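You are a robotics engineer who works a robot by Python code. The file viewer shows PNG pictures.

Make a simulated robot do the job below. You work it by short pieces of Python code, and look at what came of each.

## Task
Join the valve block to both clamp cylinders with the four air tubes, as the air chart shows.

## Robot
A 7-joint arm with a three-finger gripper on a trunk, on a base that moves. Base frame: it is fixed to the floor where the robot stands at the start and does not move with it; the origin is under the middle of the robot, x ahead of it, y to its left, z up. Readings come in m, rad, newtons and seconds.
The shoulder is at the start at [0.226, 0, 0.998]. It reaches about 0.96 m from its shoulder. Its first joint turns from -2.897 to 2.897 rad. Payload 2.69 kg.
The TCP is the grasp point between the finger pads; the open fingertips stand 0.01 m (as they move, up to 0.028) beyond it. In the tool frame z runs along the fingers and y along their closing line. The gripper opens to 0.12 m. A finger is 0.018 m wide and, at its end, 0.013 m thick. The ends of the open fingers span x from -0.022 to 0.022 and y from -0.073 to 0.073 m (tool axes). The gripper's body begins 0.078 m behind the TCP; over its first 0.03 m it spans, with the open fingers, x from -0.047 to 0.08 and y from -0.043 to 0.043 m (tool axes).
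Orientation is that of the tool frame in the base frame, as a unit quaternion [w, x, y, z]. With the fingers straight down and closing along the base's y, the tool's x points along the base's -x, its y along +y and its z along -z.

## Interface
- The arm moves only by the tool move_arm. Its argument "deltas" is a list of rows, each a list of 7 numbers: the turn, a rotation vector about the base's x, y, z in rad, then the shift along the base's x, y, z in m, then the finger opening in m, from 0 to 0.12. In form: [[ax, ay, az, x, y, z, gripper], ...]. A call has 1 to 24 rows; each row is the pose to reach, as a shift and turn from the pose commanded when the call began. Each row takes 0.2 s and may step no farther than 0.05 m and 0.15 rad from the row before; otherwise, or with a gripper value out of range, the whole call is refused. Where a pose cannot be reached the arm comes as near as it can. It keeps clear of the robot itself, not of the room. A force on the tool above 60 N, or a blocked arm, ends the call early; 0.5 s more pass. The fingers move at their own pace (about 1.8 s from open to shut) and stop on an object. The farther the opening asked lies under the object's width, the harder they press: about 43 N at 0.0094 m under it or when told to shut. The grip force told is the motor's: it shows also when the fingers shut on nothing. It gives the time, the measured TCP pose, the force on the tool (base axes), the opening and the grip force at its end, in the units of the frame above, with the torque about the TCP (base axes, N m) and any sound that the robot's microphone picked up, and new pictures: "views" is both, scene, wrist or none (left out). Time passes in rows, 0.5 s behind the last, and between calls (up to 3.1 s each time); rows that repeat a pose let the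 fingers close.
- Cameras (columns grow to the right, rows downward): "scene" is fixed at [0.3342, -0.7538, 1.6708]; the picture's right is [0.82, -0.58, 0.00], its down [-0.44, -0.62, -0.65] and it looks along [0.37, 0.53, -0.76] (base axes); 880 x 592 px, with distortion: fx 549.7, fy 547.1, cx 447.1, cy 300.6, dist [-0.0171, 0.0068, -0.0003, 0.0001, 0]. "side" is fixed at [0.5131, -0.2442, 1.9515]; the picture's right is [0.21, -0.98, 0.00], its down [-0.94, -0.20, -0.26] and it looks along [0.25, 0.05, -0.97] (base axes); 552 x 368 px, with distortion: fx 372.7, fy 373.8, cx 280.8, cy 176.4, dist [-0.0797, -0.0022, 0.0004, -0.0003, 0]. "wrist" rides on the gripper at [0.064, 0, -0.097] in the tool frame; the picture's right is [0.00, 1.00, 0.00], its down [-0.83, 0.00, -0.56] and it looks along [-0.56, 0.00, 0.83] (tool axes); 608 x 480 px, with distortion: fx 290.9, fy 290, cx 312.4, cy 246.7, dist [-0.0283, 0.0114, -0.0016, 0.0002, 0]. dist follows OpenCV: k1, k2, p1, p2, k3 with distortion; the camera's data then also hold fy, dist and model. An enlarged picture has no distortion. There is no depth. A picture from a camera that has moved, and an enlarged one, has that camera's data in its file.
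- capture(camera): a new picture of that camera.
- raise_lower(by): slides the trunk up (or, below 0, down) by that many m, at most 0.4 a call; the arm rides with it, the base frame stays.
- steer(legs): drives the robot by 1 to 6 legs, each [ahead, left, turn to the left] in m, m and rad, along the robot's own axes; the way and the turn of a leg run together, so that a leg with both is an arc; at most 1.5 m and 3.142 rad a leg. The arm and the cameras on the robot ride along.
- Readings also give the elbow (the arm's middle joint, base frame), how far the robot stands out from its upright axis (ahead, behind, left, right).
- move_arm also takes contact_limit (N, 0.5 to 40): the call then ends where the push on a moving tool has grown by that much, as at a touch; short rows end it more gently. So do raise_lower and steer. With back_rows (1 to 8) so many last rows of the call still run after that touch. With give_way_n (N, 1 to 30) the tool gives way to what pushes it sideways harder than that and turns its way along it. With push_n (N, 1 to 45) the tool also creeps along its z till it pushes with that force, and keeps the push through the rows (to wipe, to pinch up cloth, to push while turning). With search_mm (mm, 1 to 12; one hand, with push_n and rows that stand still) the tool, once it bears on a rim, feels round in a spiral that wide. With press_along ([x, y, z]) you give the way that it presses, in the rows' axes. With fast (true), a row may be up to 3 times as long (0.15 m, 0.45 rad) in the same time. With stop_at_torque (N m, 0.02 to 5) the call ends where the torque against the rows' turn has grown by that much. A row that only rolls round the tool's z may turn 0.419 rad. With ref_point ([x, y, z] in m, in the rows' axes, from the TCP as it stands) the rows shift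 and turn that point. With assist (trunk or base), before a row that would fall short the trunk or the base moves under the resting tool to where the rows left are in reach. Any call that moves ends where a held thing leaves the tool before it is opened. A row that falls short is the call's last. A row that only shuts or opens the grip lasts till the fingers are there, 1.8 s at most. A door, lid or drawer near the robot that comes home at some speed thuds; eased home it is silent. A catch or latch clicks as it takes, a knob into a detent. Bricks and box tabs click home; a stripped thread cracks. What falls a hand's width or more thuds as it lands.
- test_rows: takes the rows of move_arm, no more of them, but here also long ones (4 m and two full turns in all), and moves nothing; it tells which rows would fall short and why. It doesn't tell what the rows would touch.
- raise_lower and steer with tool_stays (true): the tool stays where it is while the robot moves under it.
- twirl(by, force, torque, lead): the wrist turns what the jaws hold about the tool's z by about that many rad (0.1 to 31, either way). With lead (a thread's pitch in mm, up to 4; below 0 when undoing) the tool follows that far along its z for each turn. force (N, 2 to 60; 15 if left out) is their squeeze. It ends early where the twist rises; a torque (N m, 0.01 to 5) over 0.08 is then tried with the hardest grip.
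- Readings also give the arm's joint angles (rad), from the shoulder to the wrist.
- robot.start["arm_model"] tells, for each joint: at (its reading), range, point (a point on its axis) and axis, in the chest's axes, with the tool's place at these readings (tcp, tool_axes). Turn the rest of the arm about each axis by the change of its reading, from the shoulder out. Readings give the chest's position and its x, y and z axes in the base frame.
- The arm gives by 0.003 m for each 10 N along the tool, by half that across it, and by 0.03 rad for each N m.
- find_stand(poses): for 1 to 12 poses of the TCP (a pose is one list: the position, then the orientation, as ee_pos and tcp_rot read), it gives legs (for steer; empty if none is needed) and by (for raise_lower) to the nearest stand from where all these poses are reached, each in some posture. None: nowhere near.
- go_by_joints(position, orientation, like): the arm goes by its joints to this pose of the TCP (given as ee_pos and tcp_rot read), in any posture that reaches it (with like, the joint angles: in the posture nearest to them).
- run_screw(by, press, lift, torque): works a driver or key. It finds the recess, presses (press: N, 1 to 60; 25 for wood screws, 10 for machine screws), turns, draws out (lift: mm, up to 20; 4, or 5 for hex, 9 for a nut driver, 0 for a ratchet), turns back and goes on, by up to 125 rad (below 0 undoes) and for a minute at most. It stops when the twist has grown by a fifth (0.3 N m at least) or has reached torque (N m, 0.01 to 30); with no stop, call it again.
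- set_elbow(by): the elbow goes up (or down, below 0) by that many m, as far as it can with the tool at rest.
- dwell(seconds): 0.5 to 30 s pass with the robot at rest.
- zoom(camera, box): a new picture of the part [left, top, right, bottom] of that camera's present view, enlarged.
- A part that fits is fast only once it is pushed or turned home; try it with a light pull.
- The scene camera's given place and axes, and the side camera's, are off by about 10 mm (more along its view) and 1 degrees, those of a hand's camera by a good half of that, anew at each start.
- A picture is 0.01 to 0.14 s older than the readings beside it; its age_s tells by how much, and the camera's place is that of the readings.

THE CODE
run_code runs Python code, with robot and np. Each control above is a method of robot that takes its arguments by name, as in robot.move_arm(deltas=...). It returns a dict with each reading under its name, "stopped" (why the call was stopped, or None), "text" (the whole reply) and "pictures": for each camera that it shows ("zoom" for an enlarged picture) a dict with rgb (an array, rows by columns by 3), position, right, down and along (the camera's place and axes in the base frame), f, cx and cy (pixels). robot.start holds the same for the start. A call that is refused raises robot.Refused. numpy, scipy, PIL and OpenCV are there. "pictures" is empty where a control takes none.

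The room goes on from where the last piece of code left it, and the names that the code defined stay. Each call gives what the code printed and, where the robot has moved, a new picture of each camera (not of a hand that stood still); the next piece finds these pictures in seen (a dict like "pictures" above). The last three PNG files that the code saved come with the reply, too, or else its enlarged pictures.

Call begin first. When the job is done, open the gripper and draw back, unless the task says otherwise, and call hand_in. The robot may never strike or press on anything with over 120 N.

Request:
begin()

```text
The code runs in /workdir/runs/start0.
clock: 0.0
ee_pos: [0.5217, -0.1085, 1.0]
tcp_rot: [0.0, 0.0, 1.0, 0.0]
contact_force: [-1.0, 0.5, 0.4]
torque: [0.02, 0.02, -0.03]
width: 0.1198
finger_force: 0.0
joint angles: [-0.799, 1.812, 0.963, 2.185, 0.998, 1.892, 1.585]
elbow: [0.4849, 0.2289, 1.1019]
trunk travel left (down, up): [-0.575, 0.038]
robot x, y, heading: [-0.0, 0.0047, -0.001]
stands out: [0.581, 0.306, 0.306, 0.306]
chest position: [0.1263, -0.0001, 0.9972]
chest axes: [[1.0, 0.0, 0.0], [0.0, 1.0, 0.0], [0.0, 0.0, 1.0]]
at 0 s; pictures: scene, wrist, side
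```

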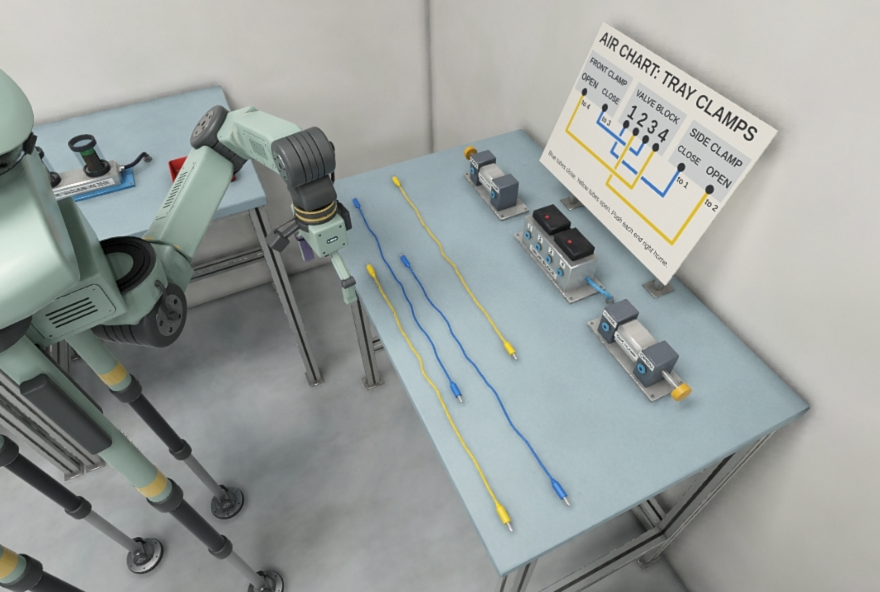

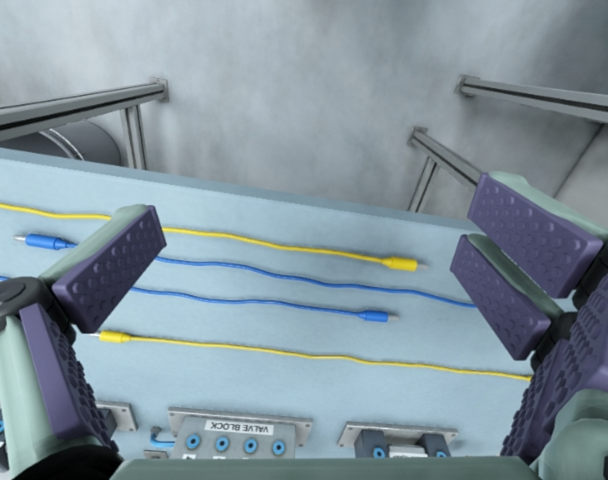

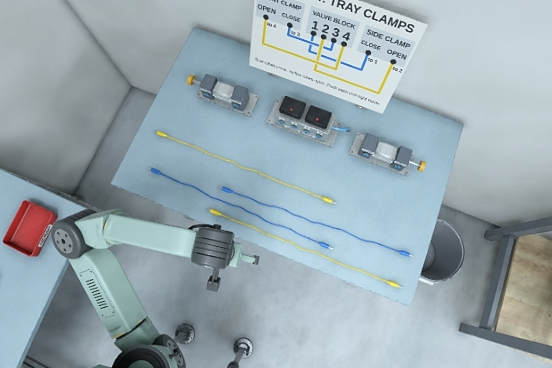

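```python
import json
print(robot.start.keys())
print({k:(v if k not in('pictures','text') else '') for k,v in robot.start.items()})
for c,p in robot.start['pictures'].items():
    print(c,{k:v for k,v in p.items() if k!='rgb'})
r=robot.zoom(camera='scene',box=[530,10,790,290])
r=robot.zoom(camera='scene',box=[500,190,630,310])
r=robot.zoom(camera='scene',box=[570,285,710,415])
```

```text
dict_keys(['stopped', 'text', 'clock', 'ee_pos', 'tcp_rot', 'contact_force', 'torque', 'width', 'finger_force', 'joint angles', 'elbow', 'trunk travel left (down, up)', 'robot x, y, heading', 'stands out', 'chest position', 'chest axes', 'pictures', 'arm_model'])
{'stopped': None, 'text': '', 'clock': 0.0, 'ee_pos': [0.5217, -0.1085, 1.0], 'tcp_rot': [0.0, 0.0, 1.0, 0.0], 'contact_force': [-1.0, 0.5, 0.4], 'torque': [0.02, 0.02, -0.03], 'width': 0.1198, 'finger_force': 0.0, 'joint angles': [-0.799, 1.812, 0.963, 2.185, 0.998, 1.892, 1.585], 'elbow': [0.4849, 0.2289, 1.1019], 'trunk travel left (down, up)': [-0.575, 0.038], 'robot x, y, heading': [-0.0, 0.0047, -0.001], 'stands out': [0.581, 0.306, 0.306, 0.306], 'chest position': [0.1263, -0.0001, 0.9972], 'chest axes': [[1.0, 0.0, 0.0], [0.0, 1.0, 0.0], [0.0, 0.0, 1.0]], 'pictures': '', 'arm_model': {'at': [-0.79936, 1.81148, 0.9629, 2.18445, 0.9978, 1.89246, 1.58511], 'range': [[-2.86234, 2.86234], [-1.15192, 2.16421], [-2.56563, 2.56563], [0.03491, 2.56563], [-2.86234, 2.86234], [-2.00713, 2.00713], [-3.00197, 3.00197]], 'point': [[0.1, 0.0, 0.1], [0.1, 0.0, 0.0], [0.1731, 0.0752, 0.0257], [0.3612, 0.227, 0.1054], [0.3923, 0.1242, 0.16], [0.3956, -0.108, 0.2374], [0.3956, -0.108, 0.1674]], 'axis': [[0.0, 0.0, -1.0], [0.7169, -0.6972, 0.0], [0.6771, 0.6962, 0.2384], [0.5459, -0.2579, -0.7972], [0.0136, -0.9486, 0.3162], [0.9999, 0.0143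, -0.0001], [-0.0001, 0.0, -1.0]], 'slides': [False, False, False, False, False, False, False], 'tcp': [0.3956, -0.108, 0.002], 'tool_axes': [[-1.0, 0.0001, 0.0001], [0.0001, 1.0, 0.0], [-0.0001, 0.0, -1.0]]}}
scene {'position': array([ 0.3342, -0.7538,  1.6708]), 'right': array([ 0.8176, -0.5758,  0.    ]), 'down': array([-0.439 , -0.6234, -0.6471]), 'along': array([ 0.3726,  0.529 , -0.7624]), 'f': 549.7, 'cx': 447.1, 'cy': 300.6, 'fy': 547.1, 'dist': array([-0.0171,  0.0068, -0.0003,  0.0001,  0.    ]), 'model': 'radial', 'age_s': 0.025}
wrist {'position': array([ 0.457 , -0.1088,  1.0964]), 'right': array([-0.0064,  1.    ,  0.    ]), 'down': array([0.831 , 0.0054, 0.5563]), 'along': array([ 0.5563,  0.0036, -0.831 ]), 'f': 290.9, 'cx': 312.4, 'cy': 246.7, 'fy': 290.0, 'dist': array([-0.0283,  0.0114, -0.0016,  0.0002,  0.    ]), 'model': 'radial', 'age_s': 0.04}
side {'position': array([ 0.5131, -0.2442,  1.9515]), 'right': array([ 0.21  , -0.9777,  0.    ]), 'down': array([-0.9443, -0.2029, -0.2592]), 'along': array([ 0.2534,  0.0544, -0.9658]), 'f': 372.7, 'cx': 280.8, 'cy': 176.4, 'fy': 373.8, 'dist': array([-0.0797, -0.0022,  0.0004, -0.0003,  0.    ]), 'model': 'radial', 'age_s': 0.046}
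at 0 s; pictures: 002_zoom.png, 003_zoom.png, 004_zoom.png
```

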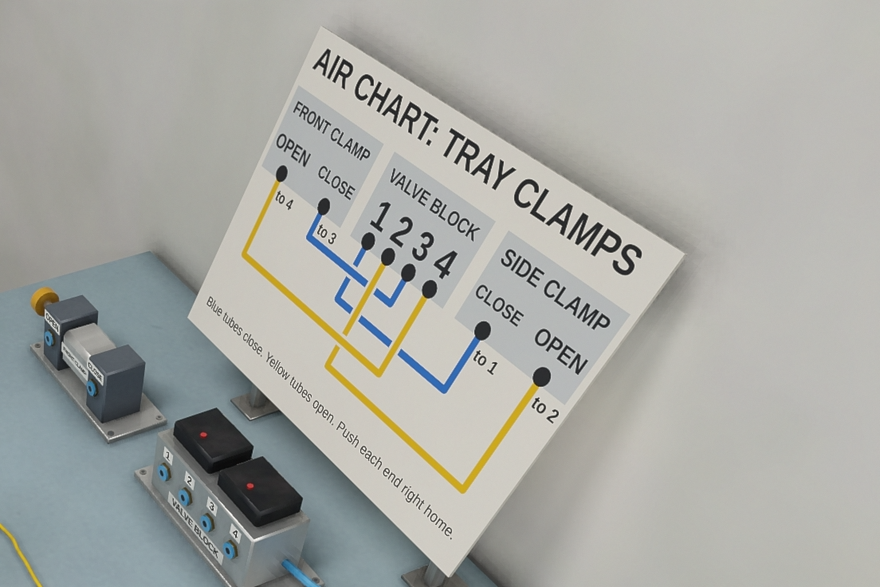

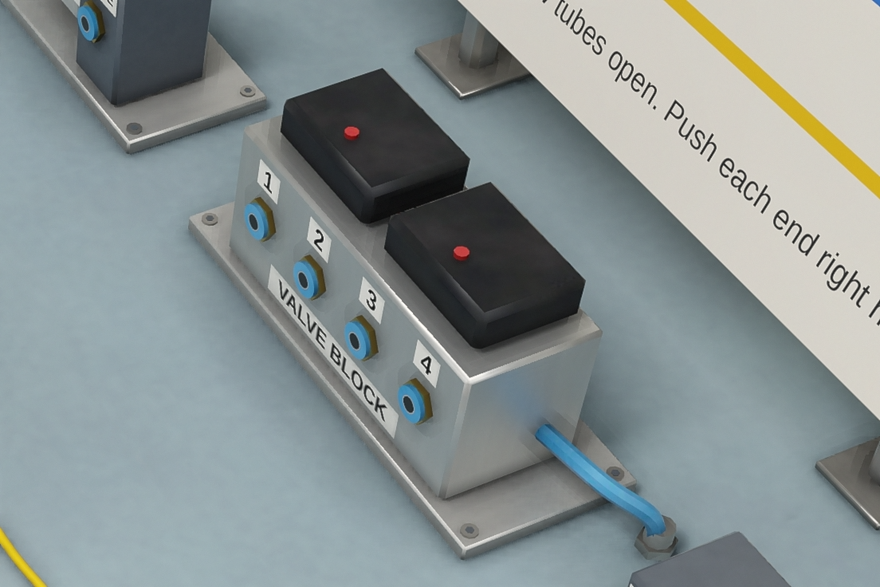

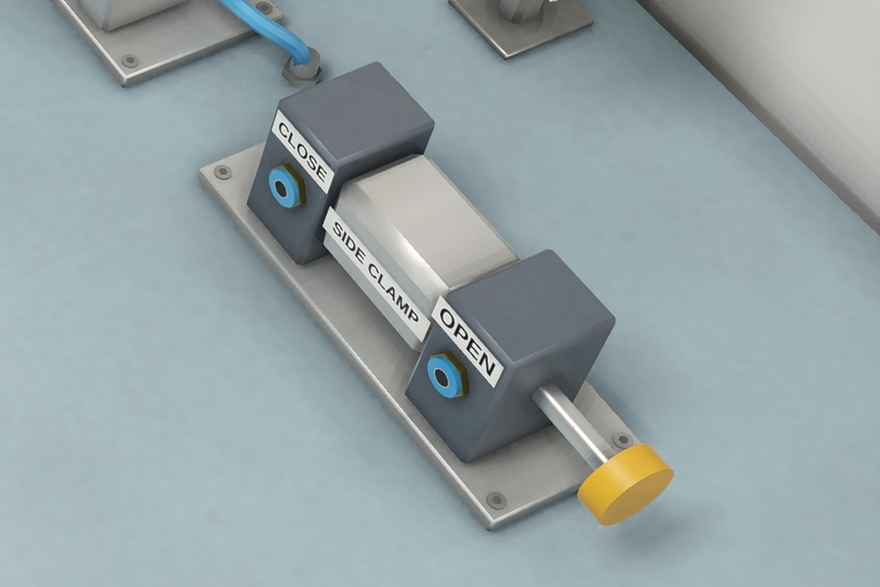

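```python
r=robot.zoom(camera='scene',box=[450,135,550,225])
r=robot.zoom(camera='scene',box=[470,460,600,550])
r=robot.zoom(camera='side',box=[130,60,440,300])
```

```text
at 0 s; pictures: 005_zoom.png, 006_zoom.png, 007_zoom.png
```

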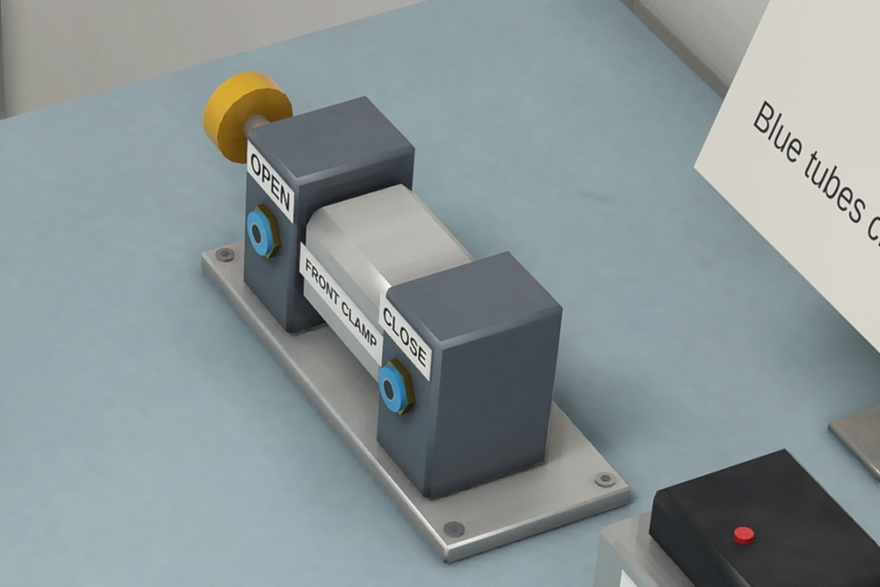

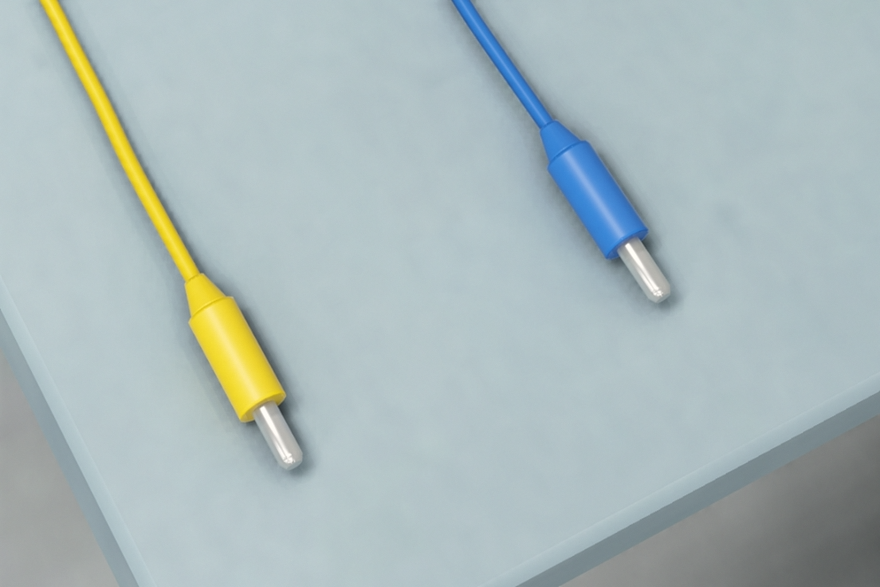

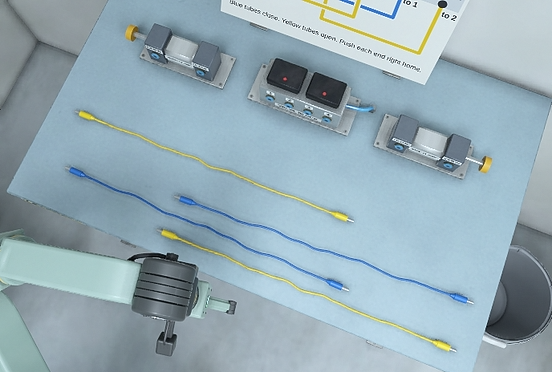

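```python
import cv2, numpy as np
from scipy.spatial.transform import Rotation as Rot
from scipy.optimize import least_squares
from PIL import Image, ImageDraw
np.set_printoptions(precision=4,suppress=True,linewidth=160)
def camK(p):
    return np.array([[p['f'],0,p['cx']],[0,p.get('fy',p['f']),p['cy']],[0,0,1.]]), np.array(p.get('dist',np.zeros(5)),float)
def camR(p): return np.array([p['right'],p['down'],p['along']],float).T
def ray(p,uv):
    K,d=camK(p)
    n=cv2.undistortPoints(np.array([[uv]],float),K,d)[0,0]
    v=camR(p)@np.array([n[0],n[1],1.]); return np.array(p['position'],float),v/np.linalg.norm(v)
def proj(p,X):
    K,d=camK(p); X=np.atleast_2d(X).astype(float)
    Xc=(X-np.array(p['position']))@camR(p)
    return cv2.projectPoints(Xc,np.zeros(3),np.zeros(3),K,d)[0][:,0,:]
def tri(obs):
    A=np.zeros((3,3));b=np.zeros(3);rs=[ray(p,uv) for p,uv in obs]
    for o,v in rs:
        M=np.eye(3)-np.outer(v,v);A+=M;b+=M@o
    X=np.linalg.solve(A,b)
    return X,[np.linalg.norm(np.cross(X-o,v)) for o,v in rs]
def onz(p,uv,z):
    o,v=ray(p,uv); return o+v*(z-o[2])/v[2]
S=robot.start['pictures']
pts={'Y1r':[(505,515),(392,284)],'Y1l':[(372,271),(216,212),(402,264)],'B2r':[(559,490),(404,253)],'B2l':[(406,261),(227,190),(375,316)],
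'B3r':[(455,391),(325,245),(42,241)],'B3l':[(357,205),(157,171)],'Y4r':[(510,349),(328,200),(115,337)],'Y4l':[(396,182),(162,134)],
'P1':[(528.5,234.5),(280,122),(279,448)],'P4':[(556.5,272),(319,136),(193,441)]}
for k,v in pts.items():
    print(k,*tri(list(zip([S['scene'],S['side'],S['wrist']],v))))
print(r['pictures']['zoom'].keys(), {k:v for k,v in r['pictures']['zoom'].items() if k!='rgb'})
```

```text
Y1r [ 0.5629 -0.5686  0.8382] [np.float64(0.006242965258882861), np.float64(0.006242965258882864)]
Y1l [ 0.66   -0.0086  0.8283] [np.float64(0.004488680824787891), np.float64(0.004110006148166863), np.float64(0.004667813582187529)]
B2r [ 0.6554 -0.5887  0.8428] [np.float64(0.003696457832282812), np.float64(0.0036964578322830565)]
B2l [ 0.7325 -0.0301  0.8378] [np.float64(0.004603583286910768), np.float64(0.004036280678880843), np.float64(0.003787901272538655)]
B3r [ 0.619  -0.3619  0.8635] [np.float64(0.006212272205591603), np.float64(0.012622327211626939), np.float64(0.0130493228779683)]
B3l [0.7466 0.2088 0.8181] [np.float64(0.0017052775632440547), np.float64(0.0017052775632441079)]
Y4r [ 0.7553 -0.3462  0.8611] [np.float64(0.004524835351676278), np.float64(0.010750280014940897), np.float64(0.00776074791339276)]
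Y4l [0.87   0.2301 0.8185] [np.float64(0.0010752721828892137), np.float64(0.001075272182889539)]
P1 [ 0.958  -0.1552  0.8973] [np.float64(0.009432914844641682), np.float64(0.008883969932357096), np.float64(0.006367035496664561)]
P4 [ 0.9301 -0.2774  0.9033] [np.float64(0.006772824594232842), np.float64(0.0076958386381864585), np.float64(0.004921114201382399)]
dict_keys(['position', 'right', 'down', 'along', 'f', 'cx', 'cy', 'age_s', 'rgb']) {'position': array([ 0.5131, -0.2442,  1.9515]), 'right': array([ 0.21  , -0.9777,  0.    ]), 'down': array([-0.9443, -0.2029, -0.2592]), 'along': array([ 0.2534,  0.0544, -0.9658]), 'f': 565.6, 'cx': 269.0, 'cy': 180.5, 'age_s': 0.046}
at 0 s; pictures: none, as the robot has not moved
```

```python
for uv in [(500,572),(808,408),(522,130)]: print(onz(S['scene'],uv,0.825))
for uv in [(111,184),(410,304),(463,124),(193,27)]: print('side',onz(S['side'],uv,0.825))
for uv in [(0,150),(460,222)]: print('wrist',onz(S['wrist'],uv,0.825))
for k,v in {'FO':[(471,168),(205,93)],'FC':[(490.5,194.5),(235,103)],'SC':[(609,327),(366,154)],'SO':[(642,367),(396,166)],'chartTL':[(605,22)],'chartBL':[(540,161),(250,66)],'chartBR':[(666,285),(383,113)]}.items():
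    if len(v)>1: print(k,*tri(list(zip([S['scene'],S['side']],v))))
R0=np.array([[-1,0,0],[0,1,0],[0,0,-1.]])
def Ryaw(a,pitch=0): return Rot.from_euler('z',a,degrees=True).as_matrix()@Rot.from_euler('y',pitch,degrees=True).as_matrix()@R0
def quat(R):
    q=Rot.from_matrix(R).as_quat(); return [float(q[3]),float(q[0]),float(q[1]),float(q[2])]
def q2R(q): return Rot.from_quat([q[1],q[2],q[3],q[0]]).as_matrix()
poses=[[0.56,-0.57,0.83]+quat(Ryaw(-100)),[0.655,-0.59,0.83]+quat(Ryaw(-100)),[0.87,0.23,0.83]+quat(Ryaw(80)),[0.66,0.0,0.83]+quat(Ryaw(80)),[0.86,-0.54,0.88]+quat(Ryaw(-10)),[0.98,0.1,0.88]+quat(Ryaw(-10)),[0.92,-0.2,0.88]+quat(Ryaw(-10))]
print(robot.find_stand(poses=poses))
```

```text
[ 0.5158 -0.6269  0.825 ]
[ 1.1189 -0.7299  0.825 ]
[1.2721 0.22   0.825 ]
side [0.6716 0.3396 0.825 ]
side [ 0.512  -0.6304  0.825 ]
side [ 1.1122 -0.7359  0.825 ]
side [1.2824 0.2423 0.825 ]
wrist [ 0.5325 -0.3995  0.825 ]
wrist [0.606  0.0499 0.825 ]
FO [1.017  0.1145 0.8683] [np.float64(0.0006037214716527423), np.float64(0.0006037214716528507)]
FC [1.0022 0.0136 0.8616] [np.float64(0.003961788336855323), np.float64(0.003961788336855468)]
SC [ 0.921  -0.4245  0.8795] [np.float64(0.003711195894787417), np.float64(0.0037111958947870062)]
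SO [ 0.9018 -0.5193  0.8822] [np.float64(0.003787888845612729), np.float64(0.0037878888456128815)]
chartBL [ 1.1093 -0.0183  0.9276] [np.float64(0.0004444920606251967), np.float64(0.0004444920606255879)]
chartBR [ 1.0318 -0.443   0.9414] [np.float64(2.7535759470160084e-05), np.float64(2.7535759470054564e-05)]
{'stopped': None, 'text': 'legs: [[0.375, -0.225, 0.0]]\nby: -0.1', 'legs': [[0.375, -0.225, 0.0]], 'by': -0.1, 'pictures': {}}
at 0 s; pictures: scene, wrist, side
```

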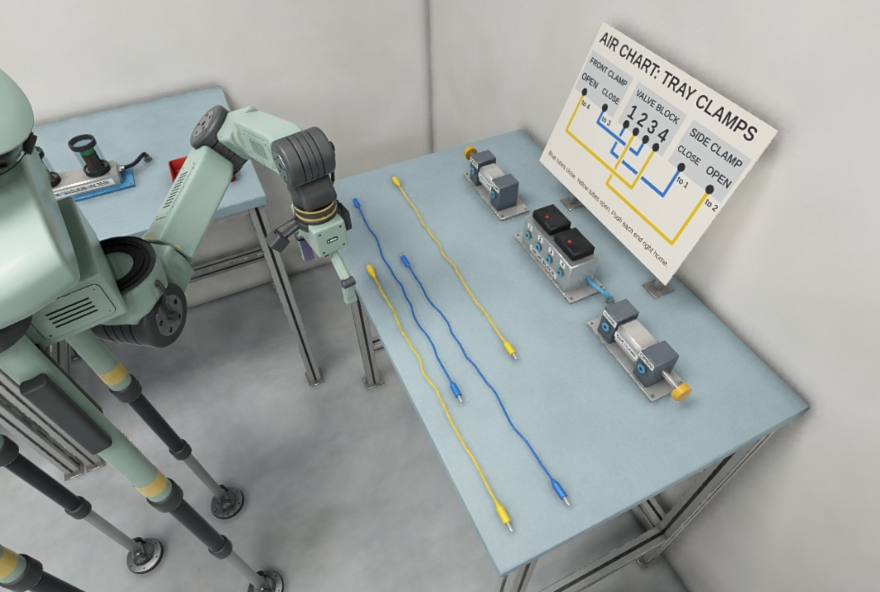

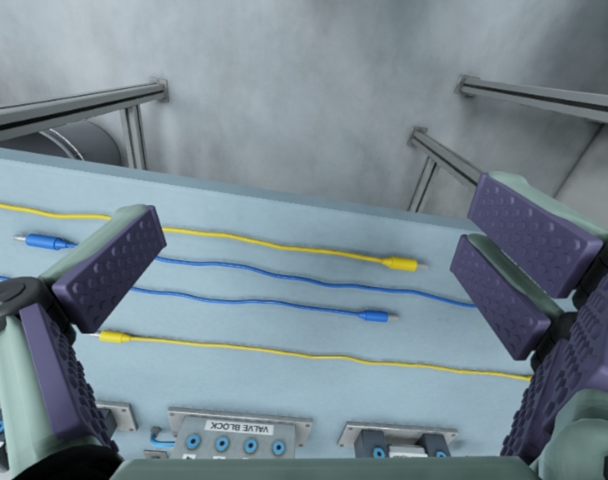

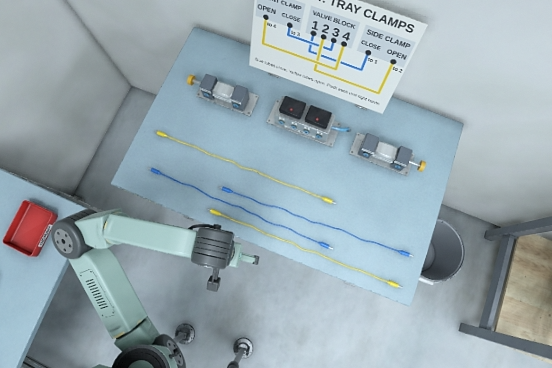

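```python
AM=robot.start['arm_model']
q0=np.array(AM['at']);PT=np.array(AM['point']);AX=np.array(AM['axis']);AX/=np.linalg.norm(AX,axis=1)[:,None]
RNG=np.array(AM['range'])
def fk(q,allp=False):
    R=np.eye(3);t=np.zeros(3);P=[]
    for i in range(7):
        P.append(R@PT[i]+t)
        Ri=Rot.from_rotvec(AX[i]*(q[i]-q0[i])).as_matrix()
        t=R@(PT[i]-Ri@PT[i])+t;R=R@Ri
    p=R@np.array(AM['tcp'])+t;Rt=R@np.array(AM['tool_axes']).T
    return (p,Rt,np.array(P)) if allp else (p,Rt)
TH=np.radians(-9.4);U=np.array([np.cos(TH),np.sin(TH),0]);V=np.array([-np.sin(TH),np.cos(TH),0]);Z=np.array([0,0,1.])
def uvz(u,v,z): return u*U+v*V+z*Z
def ik(p,R,qi,w=0.02):
    mid=RNG.mean(1);half=(RNG[:,1]-RNG[:,0])/2
    def f(q):
        a,b=fk(q); return np.r_[(a-p)*10,Rot.from_matrix(b@R.T).as_rotvec()*3,w*((q-mid)/half)**3]
    s=least_squares(f,np.clip(qi,RNG[:,0]+1e-3,RNG[:,1]-1e-3),bounds=(RNG[:,0],RNG[:,1]),max_nfev=60)
    return s.x,np.linalg.norm(s.fun[:6])
T={'Y1r':(0.648,-0.469,.835,-90),'Y1l':(.652,.099,.835,90),'B2l':(.727,.09,.835,90),'B3r':(.68,-.256,.835,-90),'B3l':(.70,.328,.835,90),'Y4r':(.8,-.218,.835,-90),'Y4l':(.82,.369,.835,90),'FO':(.95,.279,.87,0),'P1':(.95,0,.87,0),'P4':(.95,-.12,.87,0),'SO':(.95,-.365,.87,0)}
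ub,vb=0.19,-0.05
for name,qi in [('flipL',np.array([-0.8,1.5,0.96,1.6,-2.14,-1.8,-1.0])),('flipR',np.array([0.8,1.5,-0.96,1.6,2.14,-1.8,1.0])),('nonflipL',np.array([-0.8,1.5,0.96,1.6,1,1.8,2.0]))]:
    print(name)
    for k,(u,v,z,a) in T.items():
        q,e=ik(np.array([u-ub-0.1263,v-vb,z-0.9972]),Ryaw(a),qi)
        print('  ',k,q.round(2),round(e,3),'elbow',fk(q,True)[2][3].round(2))
```

```text
flipL
   Y1r [ 0.12  1.71  1.49  1.87 -1.73 -1.61 -0.43] 0.0 elbow [ 0.45 -0.08  0.05]
   Y1l [-1.85  1.74  1.35  2.52 -1.84 -1.56 -2.25] 0.0 elbow [0.03 0.35 0.07]
   B2l [-1.61  1.74  1.41  2.33 -1.8  -1.57 -2.3 ] 0.0 elbow [0.12 0.36 0.07]
   B3r [-0.53  1.72  1.4   2.35 -1.8  -1.58 -0.26] 0.0 elbow [0.42 0.15 0.06]
   B3l [-1.88  1.71  1.48  1.89 -1.73 -1.61 -1.59] 0.0 elbow [0.02 0.35 0.05]
   Y4r [-0.64  1.72  1.46  2.08 -1.76 -1.6   0.12] 0.0 elbow [0.41 0.18 0.06]
   Y4l [-1.53  1.7   1.52  1.45 -1.69 -1.63 -1.49] 0.0 elbow [0.15 0.36 0.05]
   FO [-1.15  1.73  1.5   1.19 -1.7  -1.69 -0.05] 0.0 elbow [0.28 0.31 0.06]
   P1 [-0.92  1.75  1.46  1.62 -1.76 -1.67 -0.72] 0.0 elbow [0.34 0.26 0.07]
   P4 [-0.69  1.75  1.47  1.61 -1.75 -1.67 -0.94] 0.0 elbow [0.39 0.2  0.07]
   SO [-0.09  1.73  1.5   1.23 -1.7  -1.69 -1.15] 0.0 elbow [ 0.46 -0.    0.06]
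flipR
   Y1r [ 2.01  1.71 -1.48  1.87  1.73 -1.61  1.44] 0.0 elbow [-0.02 -0.34  0.05]
   Y1l [ 0.72  1.72 -1.35  2.52  1.84 -1.57  0.24] 0.0 elbow [ 0.39 -0.21  0.06]
   B2l [ 0.76  1.72 -1.4   2.33  1.8  -1.58  0.01] 0.0 elbow [ 0.38 -0.22  0.06]
   B3r [ 1.86  1.73 -1.4   2.35  1.8  -1.58  2.07] 0.0 elbow [ 0.03 -0.35  0.06]
   B3l [ 0.03  1.71 -1.48  1.89  1.73 -1.61  0.3 ] 0.0 elbow [0.46 0.02 0.05]
   Y4r [ 1.47  1.73 -1.46  2.08  1.76 -1.59  2.19] 0.0 elbow [ 0.17 -0.35  0.06]
   Y4l [-0.07  1.7  -1.52  1.45  1.69 -1.63 -0.04] 0.0 elbow [0.45 0.06 0.05]
   FO [ 0.05  1.73 -1.5   1.19  1.7  -1.69  1.15] 0.0 elbow [0.46 0.02 0.06]
   P1 [ 0.73  1.75 -1.47  1.62  1.76 -1.67  0.91] 0.0 elbow [ 0.39 -0.21  0.07]
   P4 [ 0.95  1.75 -1.47  1.61  1.75 -1.67  0.68] 0.0 elbow [ 0.33 -0.27  0.07]
   SO [ 1.16  1.73 -1.5   1.23  1.7  -1.69  0.09] 0.0 elbow [ 0.28 -0.31  0.06]
nonflipL
   Y1r [0.12 1.71 1.48 1.87 1.41 1.61 2.71] 0.0 elbow [ 0.45 -0.08  0.05]
   Y1l [-1.85  1.73  1.35  2.52  1.3   1.57  0.89] 0.0 elbow [0.04 0.35 0.06]
   B2l [-1.61  1.74  1.41  2.33  1.34  1.57  0.84] 0.0 elbow [0.12 0.36 0.07]
   B3r [-0.53  1.68  1.38  2.35  1.36  1.62  2.87] 0.0 elbow [0.43 0.15 0.05]
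   B3l [-1.89  1.73  1.5   1.89  1.39  1.59  1.56] 0.0 elbow [0.02 0.35 0.06]
   Y4r [-0.52  1.4   1.25  2.16  1.57  1.96  3.  ] 0.482 elbow [ 0.43  0.15 -0.05]
   Y4l [-1.53  1.73  1.56  1.45  1.42  1.6   1.66] 0.0 elbow [0.15 0.35 0.06]
   FO [-1.17  1.65  1.38  1.27  1.57  1.76  3.  ] 0.173 elbow [0.27 0.32 0.03]
   P1 [-0.92  1.76  1.48  1.62  1.38  1.65  2.42] 0.0 elbow [0.34 0.26 0.07]
   P4 [-0.69  1.77  1.48  1.61  1.37  1.65  2.2 ] 0.0 elbow [0.39 0.2  0.07]
   SO [-0.09  1.76  1.55  1.23  1.4   1.66  1.99] 0.0 elbow [ 0.45 -0.    0.07]
at 0 s; pictures: none, as the robot has not moved
```

```python
qt,e=ik(np.array([0.53-0.1263,-0.08,1.05-0.9972]),Ryaw(0),np.array([-0.8,1.75,1.3,2.2,-1.9,-1.6,-1.5]));print(qt,e)
try:
    r=robot.go_by_joints(position=[0.53,-0.08,1.05],orientation=quat(Ryaw(0)),like=[float(x) for x in qt]);print(r['text'])
except robot.Refused as ex: print('refused',ex)
```

```text
[-0.9332  1.9563  0.9175  2.0771 -2.2564 -1.8862 -1.3894] 0.00018069981688087676
refused it found no way there; nothing moved
at 0 s; pictures: scene, wrist, side
```

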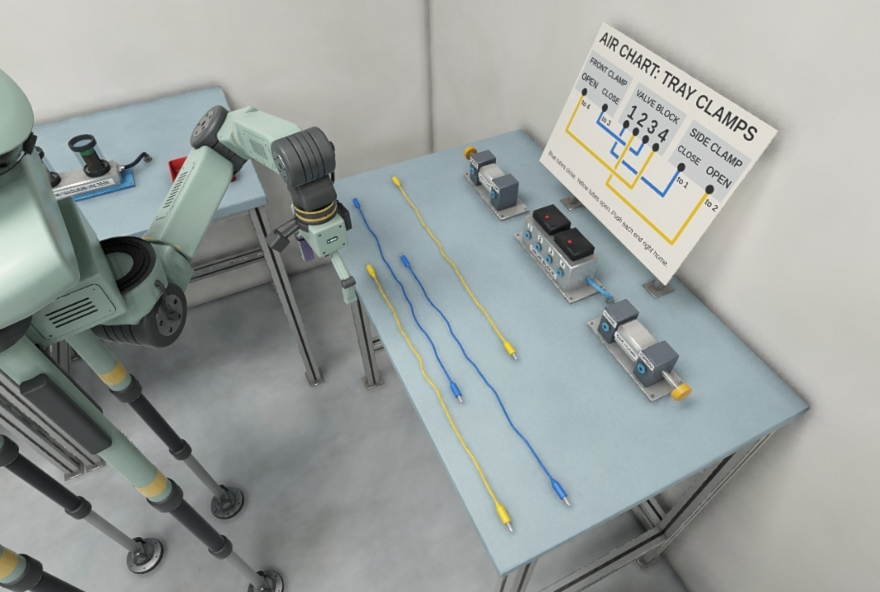

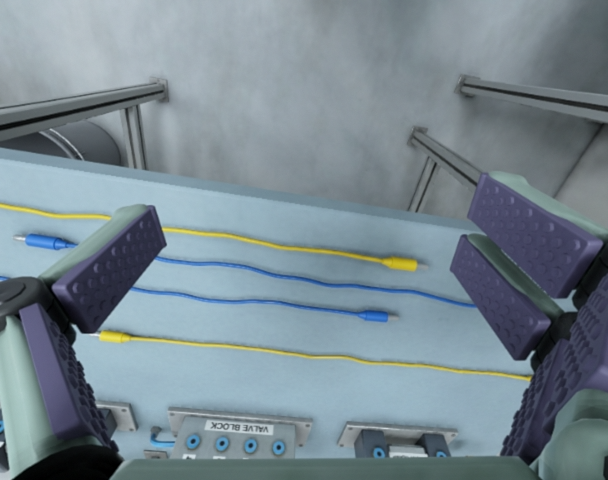

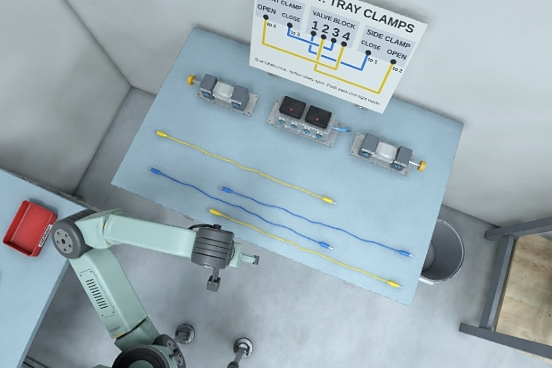

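```python
st=robot.start
def chest(r): return np.array(r['chest position']),np.array(r['chest axes']).T
def goq(q):
    global st
    c,A=chest(st);p,R=fk(np.array(q));p=c+A@p;R=A@R
    print('target',p)
    st=robot.go_by_joints(position=[float(x) for x in p],orientation=quat(R),like=[float(x) for x in q])
    print(st['stopped'],st['ee_pos'],st['joint angles'],st['elbow'])
try:
    goq([-0.8,1.81,0.96,2.1,0.5,0.35,0.9])
    goq([-0.8,1.81,0.96,2.1,-1.6,-0.35,-0.9])
    goq(qt)
except robot.Refused as ex: print('refused',ex)
```

```text
target [ 0.5276 -0.3319  1.2641]
None [0.5277, -0.3332, 1.264] [-0.794, 1.803, 0.955, 2.1, 0.545, 0.358, 0.859] [0.4891, 0.2259, 1.1001]
target [ 0.6075 -0.3247  1.2641]
None [0.6079, -0.3239, 1.2637] [-0.885, 1.932, 1.025, 2.1, -1.759, -0.201, -0.82] [0.4586, 0.2353, 1.146]
target [ 0.5302 -0.0804  1.0522]
None [0.5305, -0.0796, 1.0521] [-0.918, 1.939, 0.909, 2.073, -2.248, -1.902, -1.4] [0.446, 0.2436, 1.1482]
at 9 s; pictures: scene, wrist, side
```

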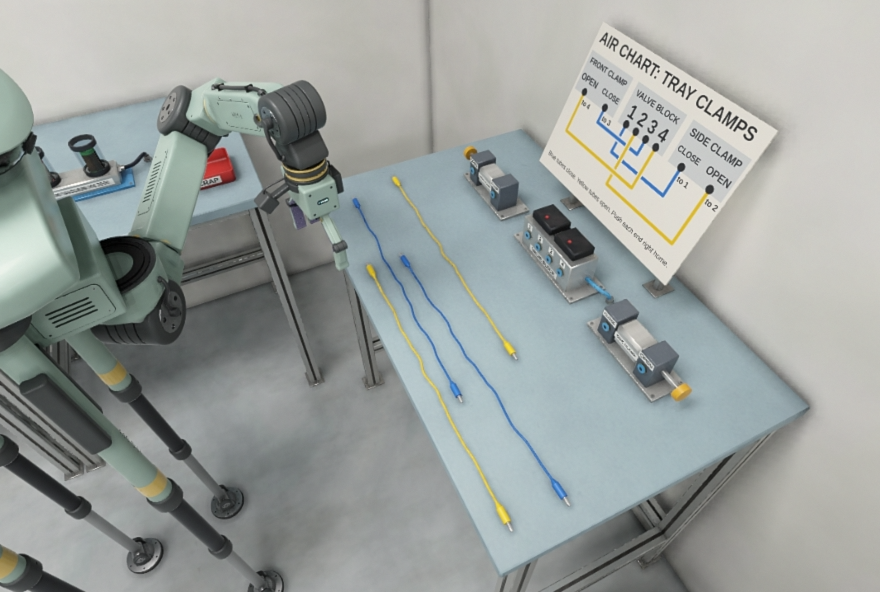

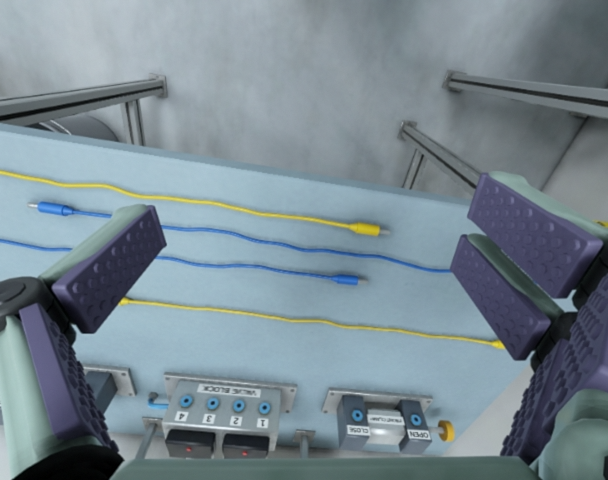

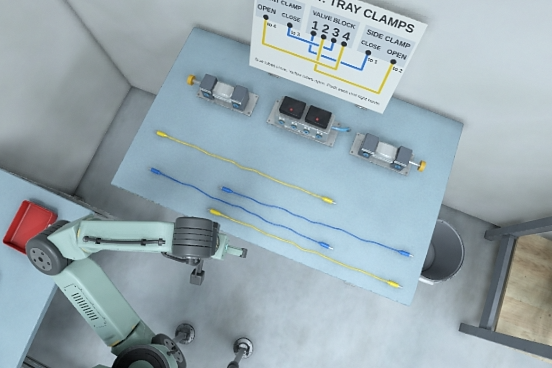

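```python
st=robot.steer(legs=[[0.179,-0.08,0],[0,0,-0.164]]);print(st['text'])
```

```text
clock: 11.5
ee_pos: [0.6937, -0.2437, 1.0508]
tcp_rot: [0.001, 0.082, 0.997, -0.002]
contact_force: [0.6, -0.6, -0.7]
torque: [0.0, 0.0, 0.0]
width: 0.1198
finger_force: 0.1
joint angles: [-0.918, 1.939, 0.909, 2.073, -2.248, -1.902, -1.4]
elbow: [0.6612, 0.0879, 1.1483]
trunk travel left (down, up): [-0.576, 0.038]
robot x, y, heading: [0.1829, -0.0792, -0.158]
stands out: [0.577, 0.306, 0.312, 0.306]
chest position: [0.3073, -0.1, 0.9991]
chest axes: [[0.9871, -0.1601, -0.0002], [0.1601, 0.9871, 0.0], [0.0002, -0.0001, 1.0]]
at 12 s; pictures: scene, wrist, side
```

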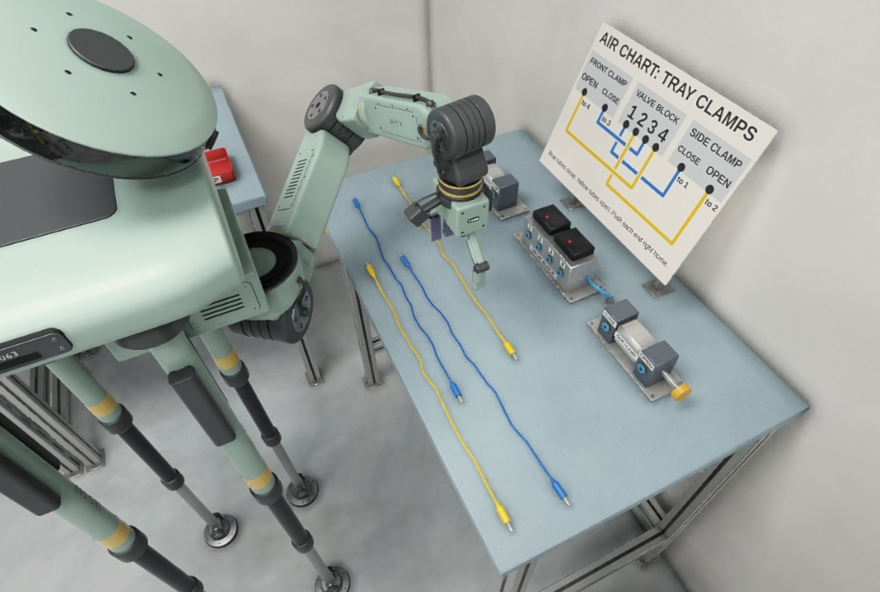

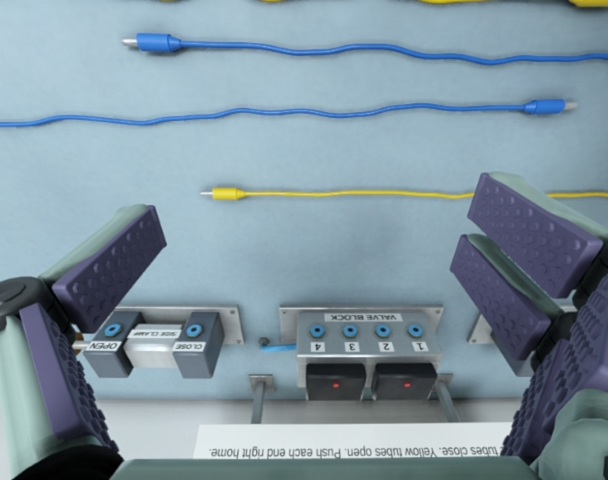

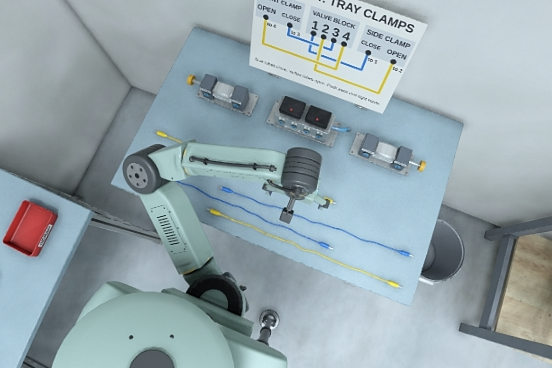

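```python
from scipy.spatial.transform import Slerp
GRIP=0.12
def cur(): return np.array(st['ee_pos'],float),q2R(st['tcp_rot'])
def rows_to(way,g,step=0.04,astep=0.12,hold=0):
    p0,Rs=cur();pp,Rp=p0,Rs;rows=[]
    for p,R in way:
        rv=Rot.from_matrix(R@Rp.T).as_rotvec()
        n=int(max(1,np.ceil(np.linalg.norm(p-pp)/step),np.ceil(np.linalg.norm(rv)/astep)))
        for i in range(1,n+1):
            Ri=Rot.from_rotvec(rv*i/n).as_matrix()@Rp;pi=pp+(p-pp)*i/n
            rows.append([float(x) for x in np.r_[Rot.from_matrix(Ri@Rs.T).as_rotvec(),pi-p0,g]])
        pp,Rp=p,R
    return rows+[rows[-1]]*hold
def tuv(p): p=np.array(p);return np.array([p@U,p@V,p[2]])
def rep(tag=''):
    p,R=cur()
    print(tag,'stop:',st['stopped'],'uvz',tuv(p),'F',tuv(st['contact_force']).round(1),'w',st['width'],st['finger_force'],'q',st['joint angles'],'elz',st['elbow'][2],st.get('sound',''))
def mv(p,R=None,g=None,step=0.04,astep=0.12,hold=0,quiet=False,**kw):
    global st,GRIP
    if g is not None: GRIP=g
    if R is None: R=cur()[1]
    p=np.array(p,float)
    for it in range(6):
        rows=rows_to([(p,R)],GRIP,step,astep,hold)
        st=robot.move_arm(deltas=rows[:24],**kw)
        if st['stopped'] or len(rows)<=24: break
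    if not quiet or st['stopped']: rep()
    return st
def Rt(a=0,pitch=0): return Ryaw(a+np.degrees(TH),pitch)
def snap():
    r=robot.capture(camera='wrist');p=r['pictures']['wrist'];p['tcp']=cur();return p
views=[]
for (u,v,z,a,pt) in [(0.80,-0.06,1.0,0,0),(0.88,-0.06,0.96,0,0),(0.88,-0.2,0.98,0,0),(0.88,-0.31,0.95,0,0),(0.84,-0.31,0.92,0,-15)]:
    mv(uvz(u,v,z),Rt(a,pt),hold=2);views.append(snap())
def sheet(ps,name,cols=2,sc=1):
    ims=[p['rgb'] if isinstance(p,dict) else p for p in ps]
    h,w=ims[0].shape[:2];rows=(len(ims)+cols-1)//cols
    o=np.zeros((rows*h,cols*w,3),np.uint8)
    for i,im in enumerate(ims): o[i//cols*h:(i//cols+1)*h,i%cols*w:(i%cols+1)*w]=im
    if sc!=1:o=cv2.resize(o,None,fx=sc,fy=sc,interpolation=cv2.INTER_CUBIC)
    Image.fromarray(o).save(name)
sheet(views[:4],'a.png')
print(st['text'])
```

```text
stop: None uvz [ 0.8013 -0.0611  1.0005] F [ 0.2  0.7 -0.3] w 0.1198 0.0 q [-1.051, 1.899, 1.108, 1.991, -2.077, -1.831, -1.08] elz 1.1294 
 stop: None uvz [ 0.8795 -0.0598  0.96  ] F [-0.6  0.3  0.1] w 0.1198 0.1 q [-0.925, 1.85, 1.267, 1.805, -1.922, -1.792, -0.956] elz 1.106 
 stop: None uvz [ 0.8793 -0.2005  0.9795] F [0.1 0.  0.8] w 0.1198 0.1 q [-0.6, 1.934, 1.321, 1.696, -1.97, -1.751, -1.183] elz 1.134 
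 stop: None uvz [ 0.8779 -0.3104  0.9502] F [1.1 0.2 0.2] w 0.1198 0.1 q [-0.307, 1.925, 1.442, 1.559, -1.925, -1.702, -1.292] elz 1.1294 
 stop: None uvz [ 0.8423 -0.3101  0.9212] F [-0.2  0.4  0.8] w 0.1198 0.1 q [-0.396, 1.922, 1.408, 1.92, -1.695, -1.587, -1.548] elz 1.1274 
clock: 17.5
ee_pos: [0.7803, -0.4435, 0.9212]
tcp_rot: [0.13, 0.081, 0.988, -0.012]
contact_force: [-0.1, 0.4, 0.8]
mean force: [-0.6, -0.1, -0.31]
torque: [0.0, -0.02, -0.01]
width: 0.1198
finger_force: 0.1
joint angles: [-0.396, 1.922, 1.408, 1.92, -1.695, -1.587, -1.548]
elbow: [0.7411, -0.0693, 1.1274]
joints allow a turn about the tool's z of: [4.538, -1.396]
trunk travel left (down, up): [-0.576, 0.038]
robot x, y, heading: [0.1829, -0.0793, -0.158]
stands out: [0.672, 0.306, 0.306, 0.344]
chest position: [0.3074, -0.0996, 0.9969]
chest axes: [[0.987, -0.1605, 0.0001], [0.1605, 0.987, 0.0], [-0.0001, 0.0, 1.0]]
at 18 s; pictures: scene, wrist, side, a.png
```

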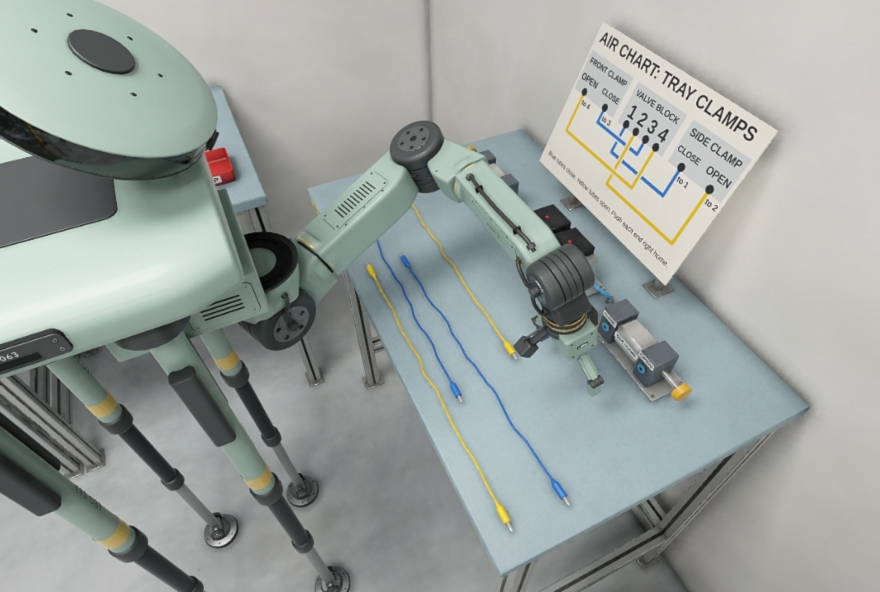

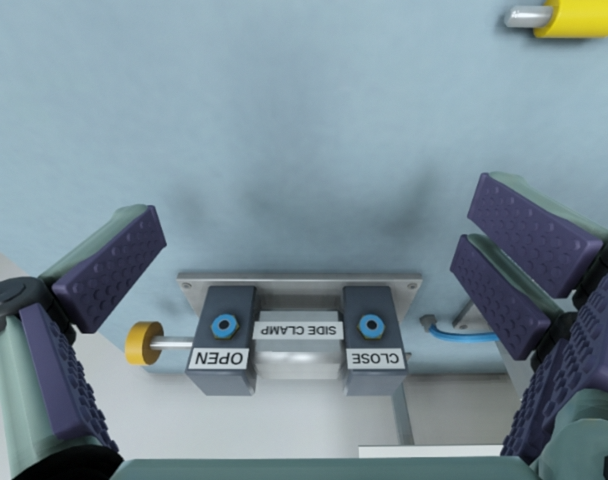

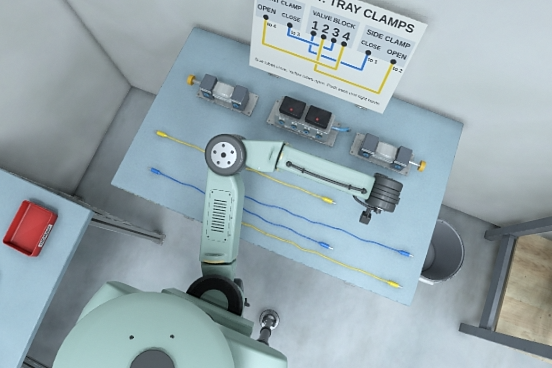

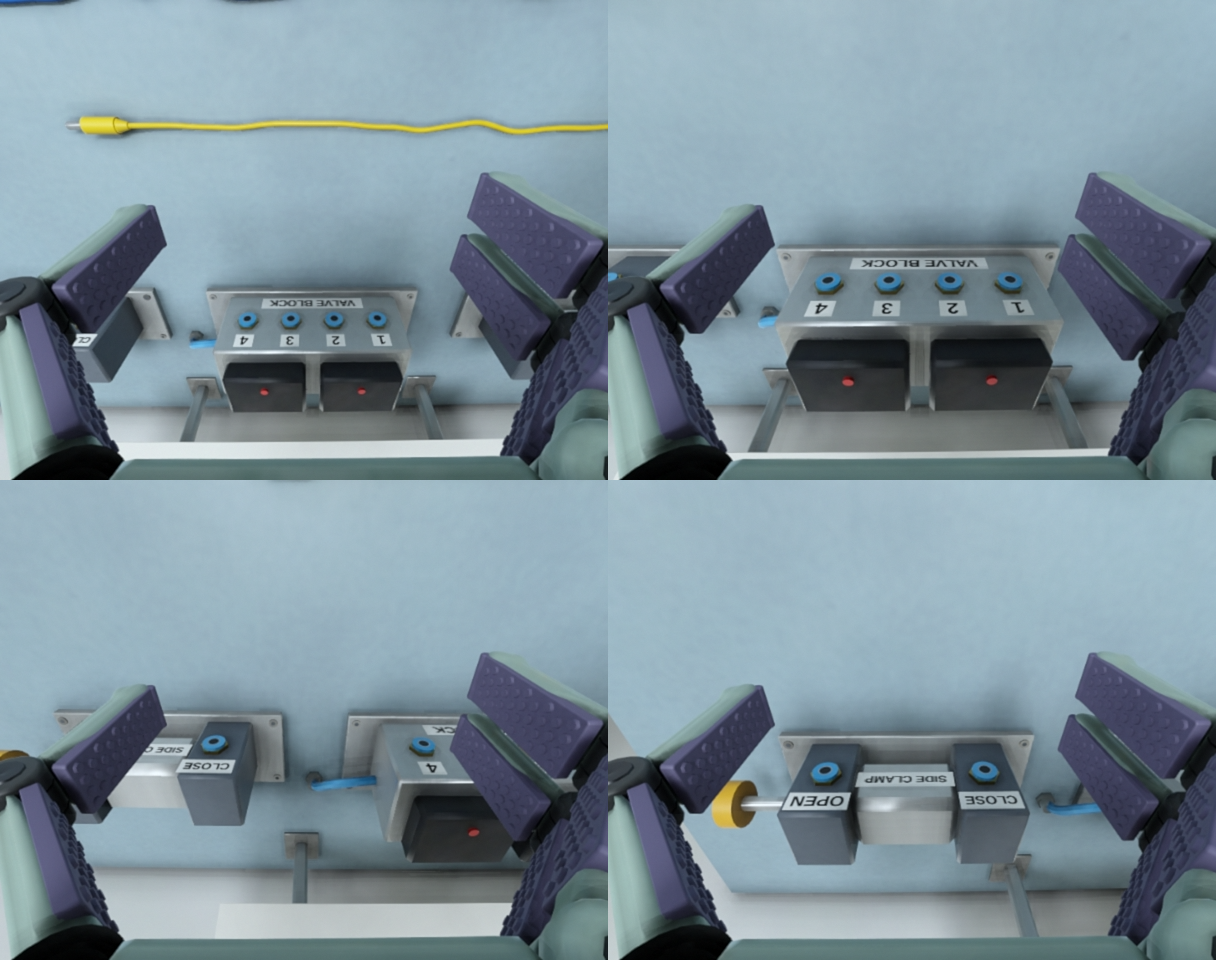

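```python
for (u,v,z,a,pt) in [(0.87,-0.28,0.95,-35,0),(0.87,-0.12,0.95,35,0),(0.87,-0.06,0.91,0,-25),(0.87,0.0,0.95,-35,0),(0.86,0.1,0.98,0,-10),(0.87,0.23,0.91,0,-20),(0.89,0.23,0.95,0,0),(0.87,0.16,0.95,35,0),(0.87,0.29,0.95,-30,0)]:
    mv(uvz(u,v,z),Rt(a,pt),hold=2);views.append(snap())
sheet(views[5:],'a.png',cols=3)
```

```text
stop: None uvz [ 0.8696 -0.2804  0.9499] F [ 0.2 -0.3 -0.9] w 0.1198 0.1 q [-0.389, 1.831, 1.332, 1.653, -1.862, -1.778, -0.71] elz 1.1037 
 stop: None uvz [ 0.8685 -0.1177  0.9514] F [ 0.2 -0.8 -0.7] w 0.1198 0.0 q [-0.833, 1.904, 1.33, 1.845, -1.958, -1.703, -1.691] elz 1.1254 
 stop: None uvz [ 0.8694 -0.0611  0.9083] F [0.4 0.6 0. ] w 0.1198 0.0 q [-1.134, 1.791, 1.302, 2.26, -1.506, -1.459, -1.171] elz 1.0856 
 stop: None uvz [0.8699 0.0003 0.9497] F [ 0.9  0.2 -0.1] w 0.1198 0.0 q [-1.065, 1.801, 1.258, 1.845, -1.887, -1.801, -0.236] elz 1.0943 
 stop: None uvz [0.8608 0.0989 0.981 ] F [ 0.2  0.2 -0.5] w 0.1198 0.0 q [-1.346, 1.819, 1.178, 1.897, -1.838, -1.703, -0.632] elz 1.1014 
 stop: None uvz [0.8701 0.2324 0.9102] F [ 0.3  0.4 -0.6] w 0.1198 0.1 q [-1.567, 1.63, 1.267, 1.871, -1.609, -1.517, -0.316] elz 1.0284 
 stop: None uvz [0.8927 0.2304 0.9499] F [-0.9  0.1 -0.7] w 0.1198 0.0 q [-1.302, 1.819, 1.353, 1.487, -1.801, -1.799, -0.236] elz 1.0938 
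 stop: None uvz [0.8676 0.1596 0.9516] F [-0.5  0.2 -1.1] w 0.1198 0.1 q [-1.335, 1.88, 1.354, 1.705, -1.908, -1.728, -1.04] elz 1.1178 
 stop: None uvz [0.87   0.2895 0.9479] F [0.4 0.9 0.4] w 0.1198 0.0 q [-1.372, 1.815, 1.368, 1.414, -1.787, -1.806, 0.435] elz 1.0934
at 34 s; pictures: scene, wrist, side, a.png
```

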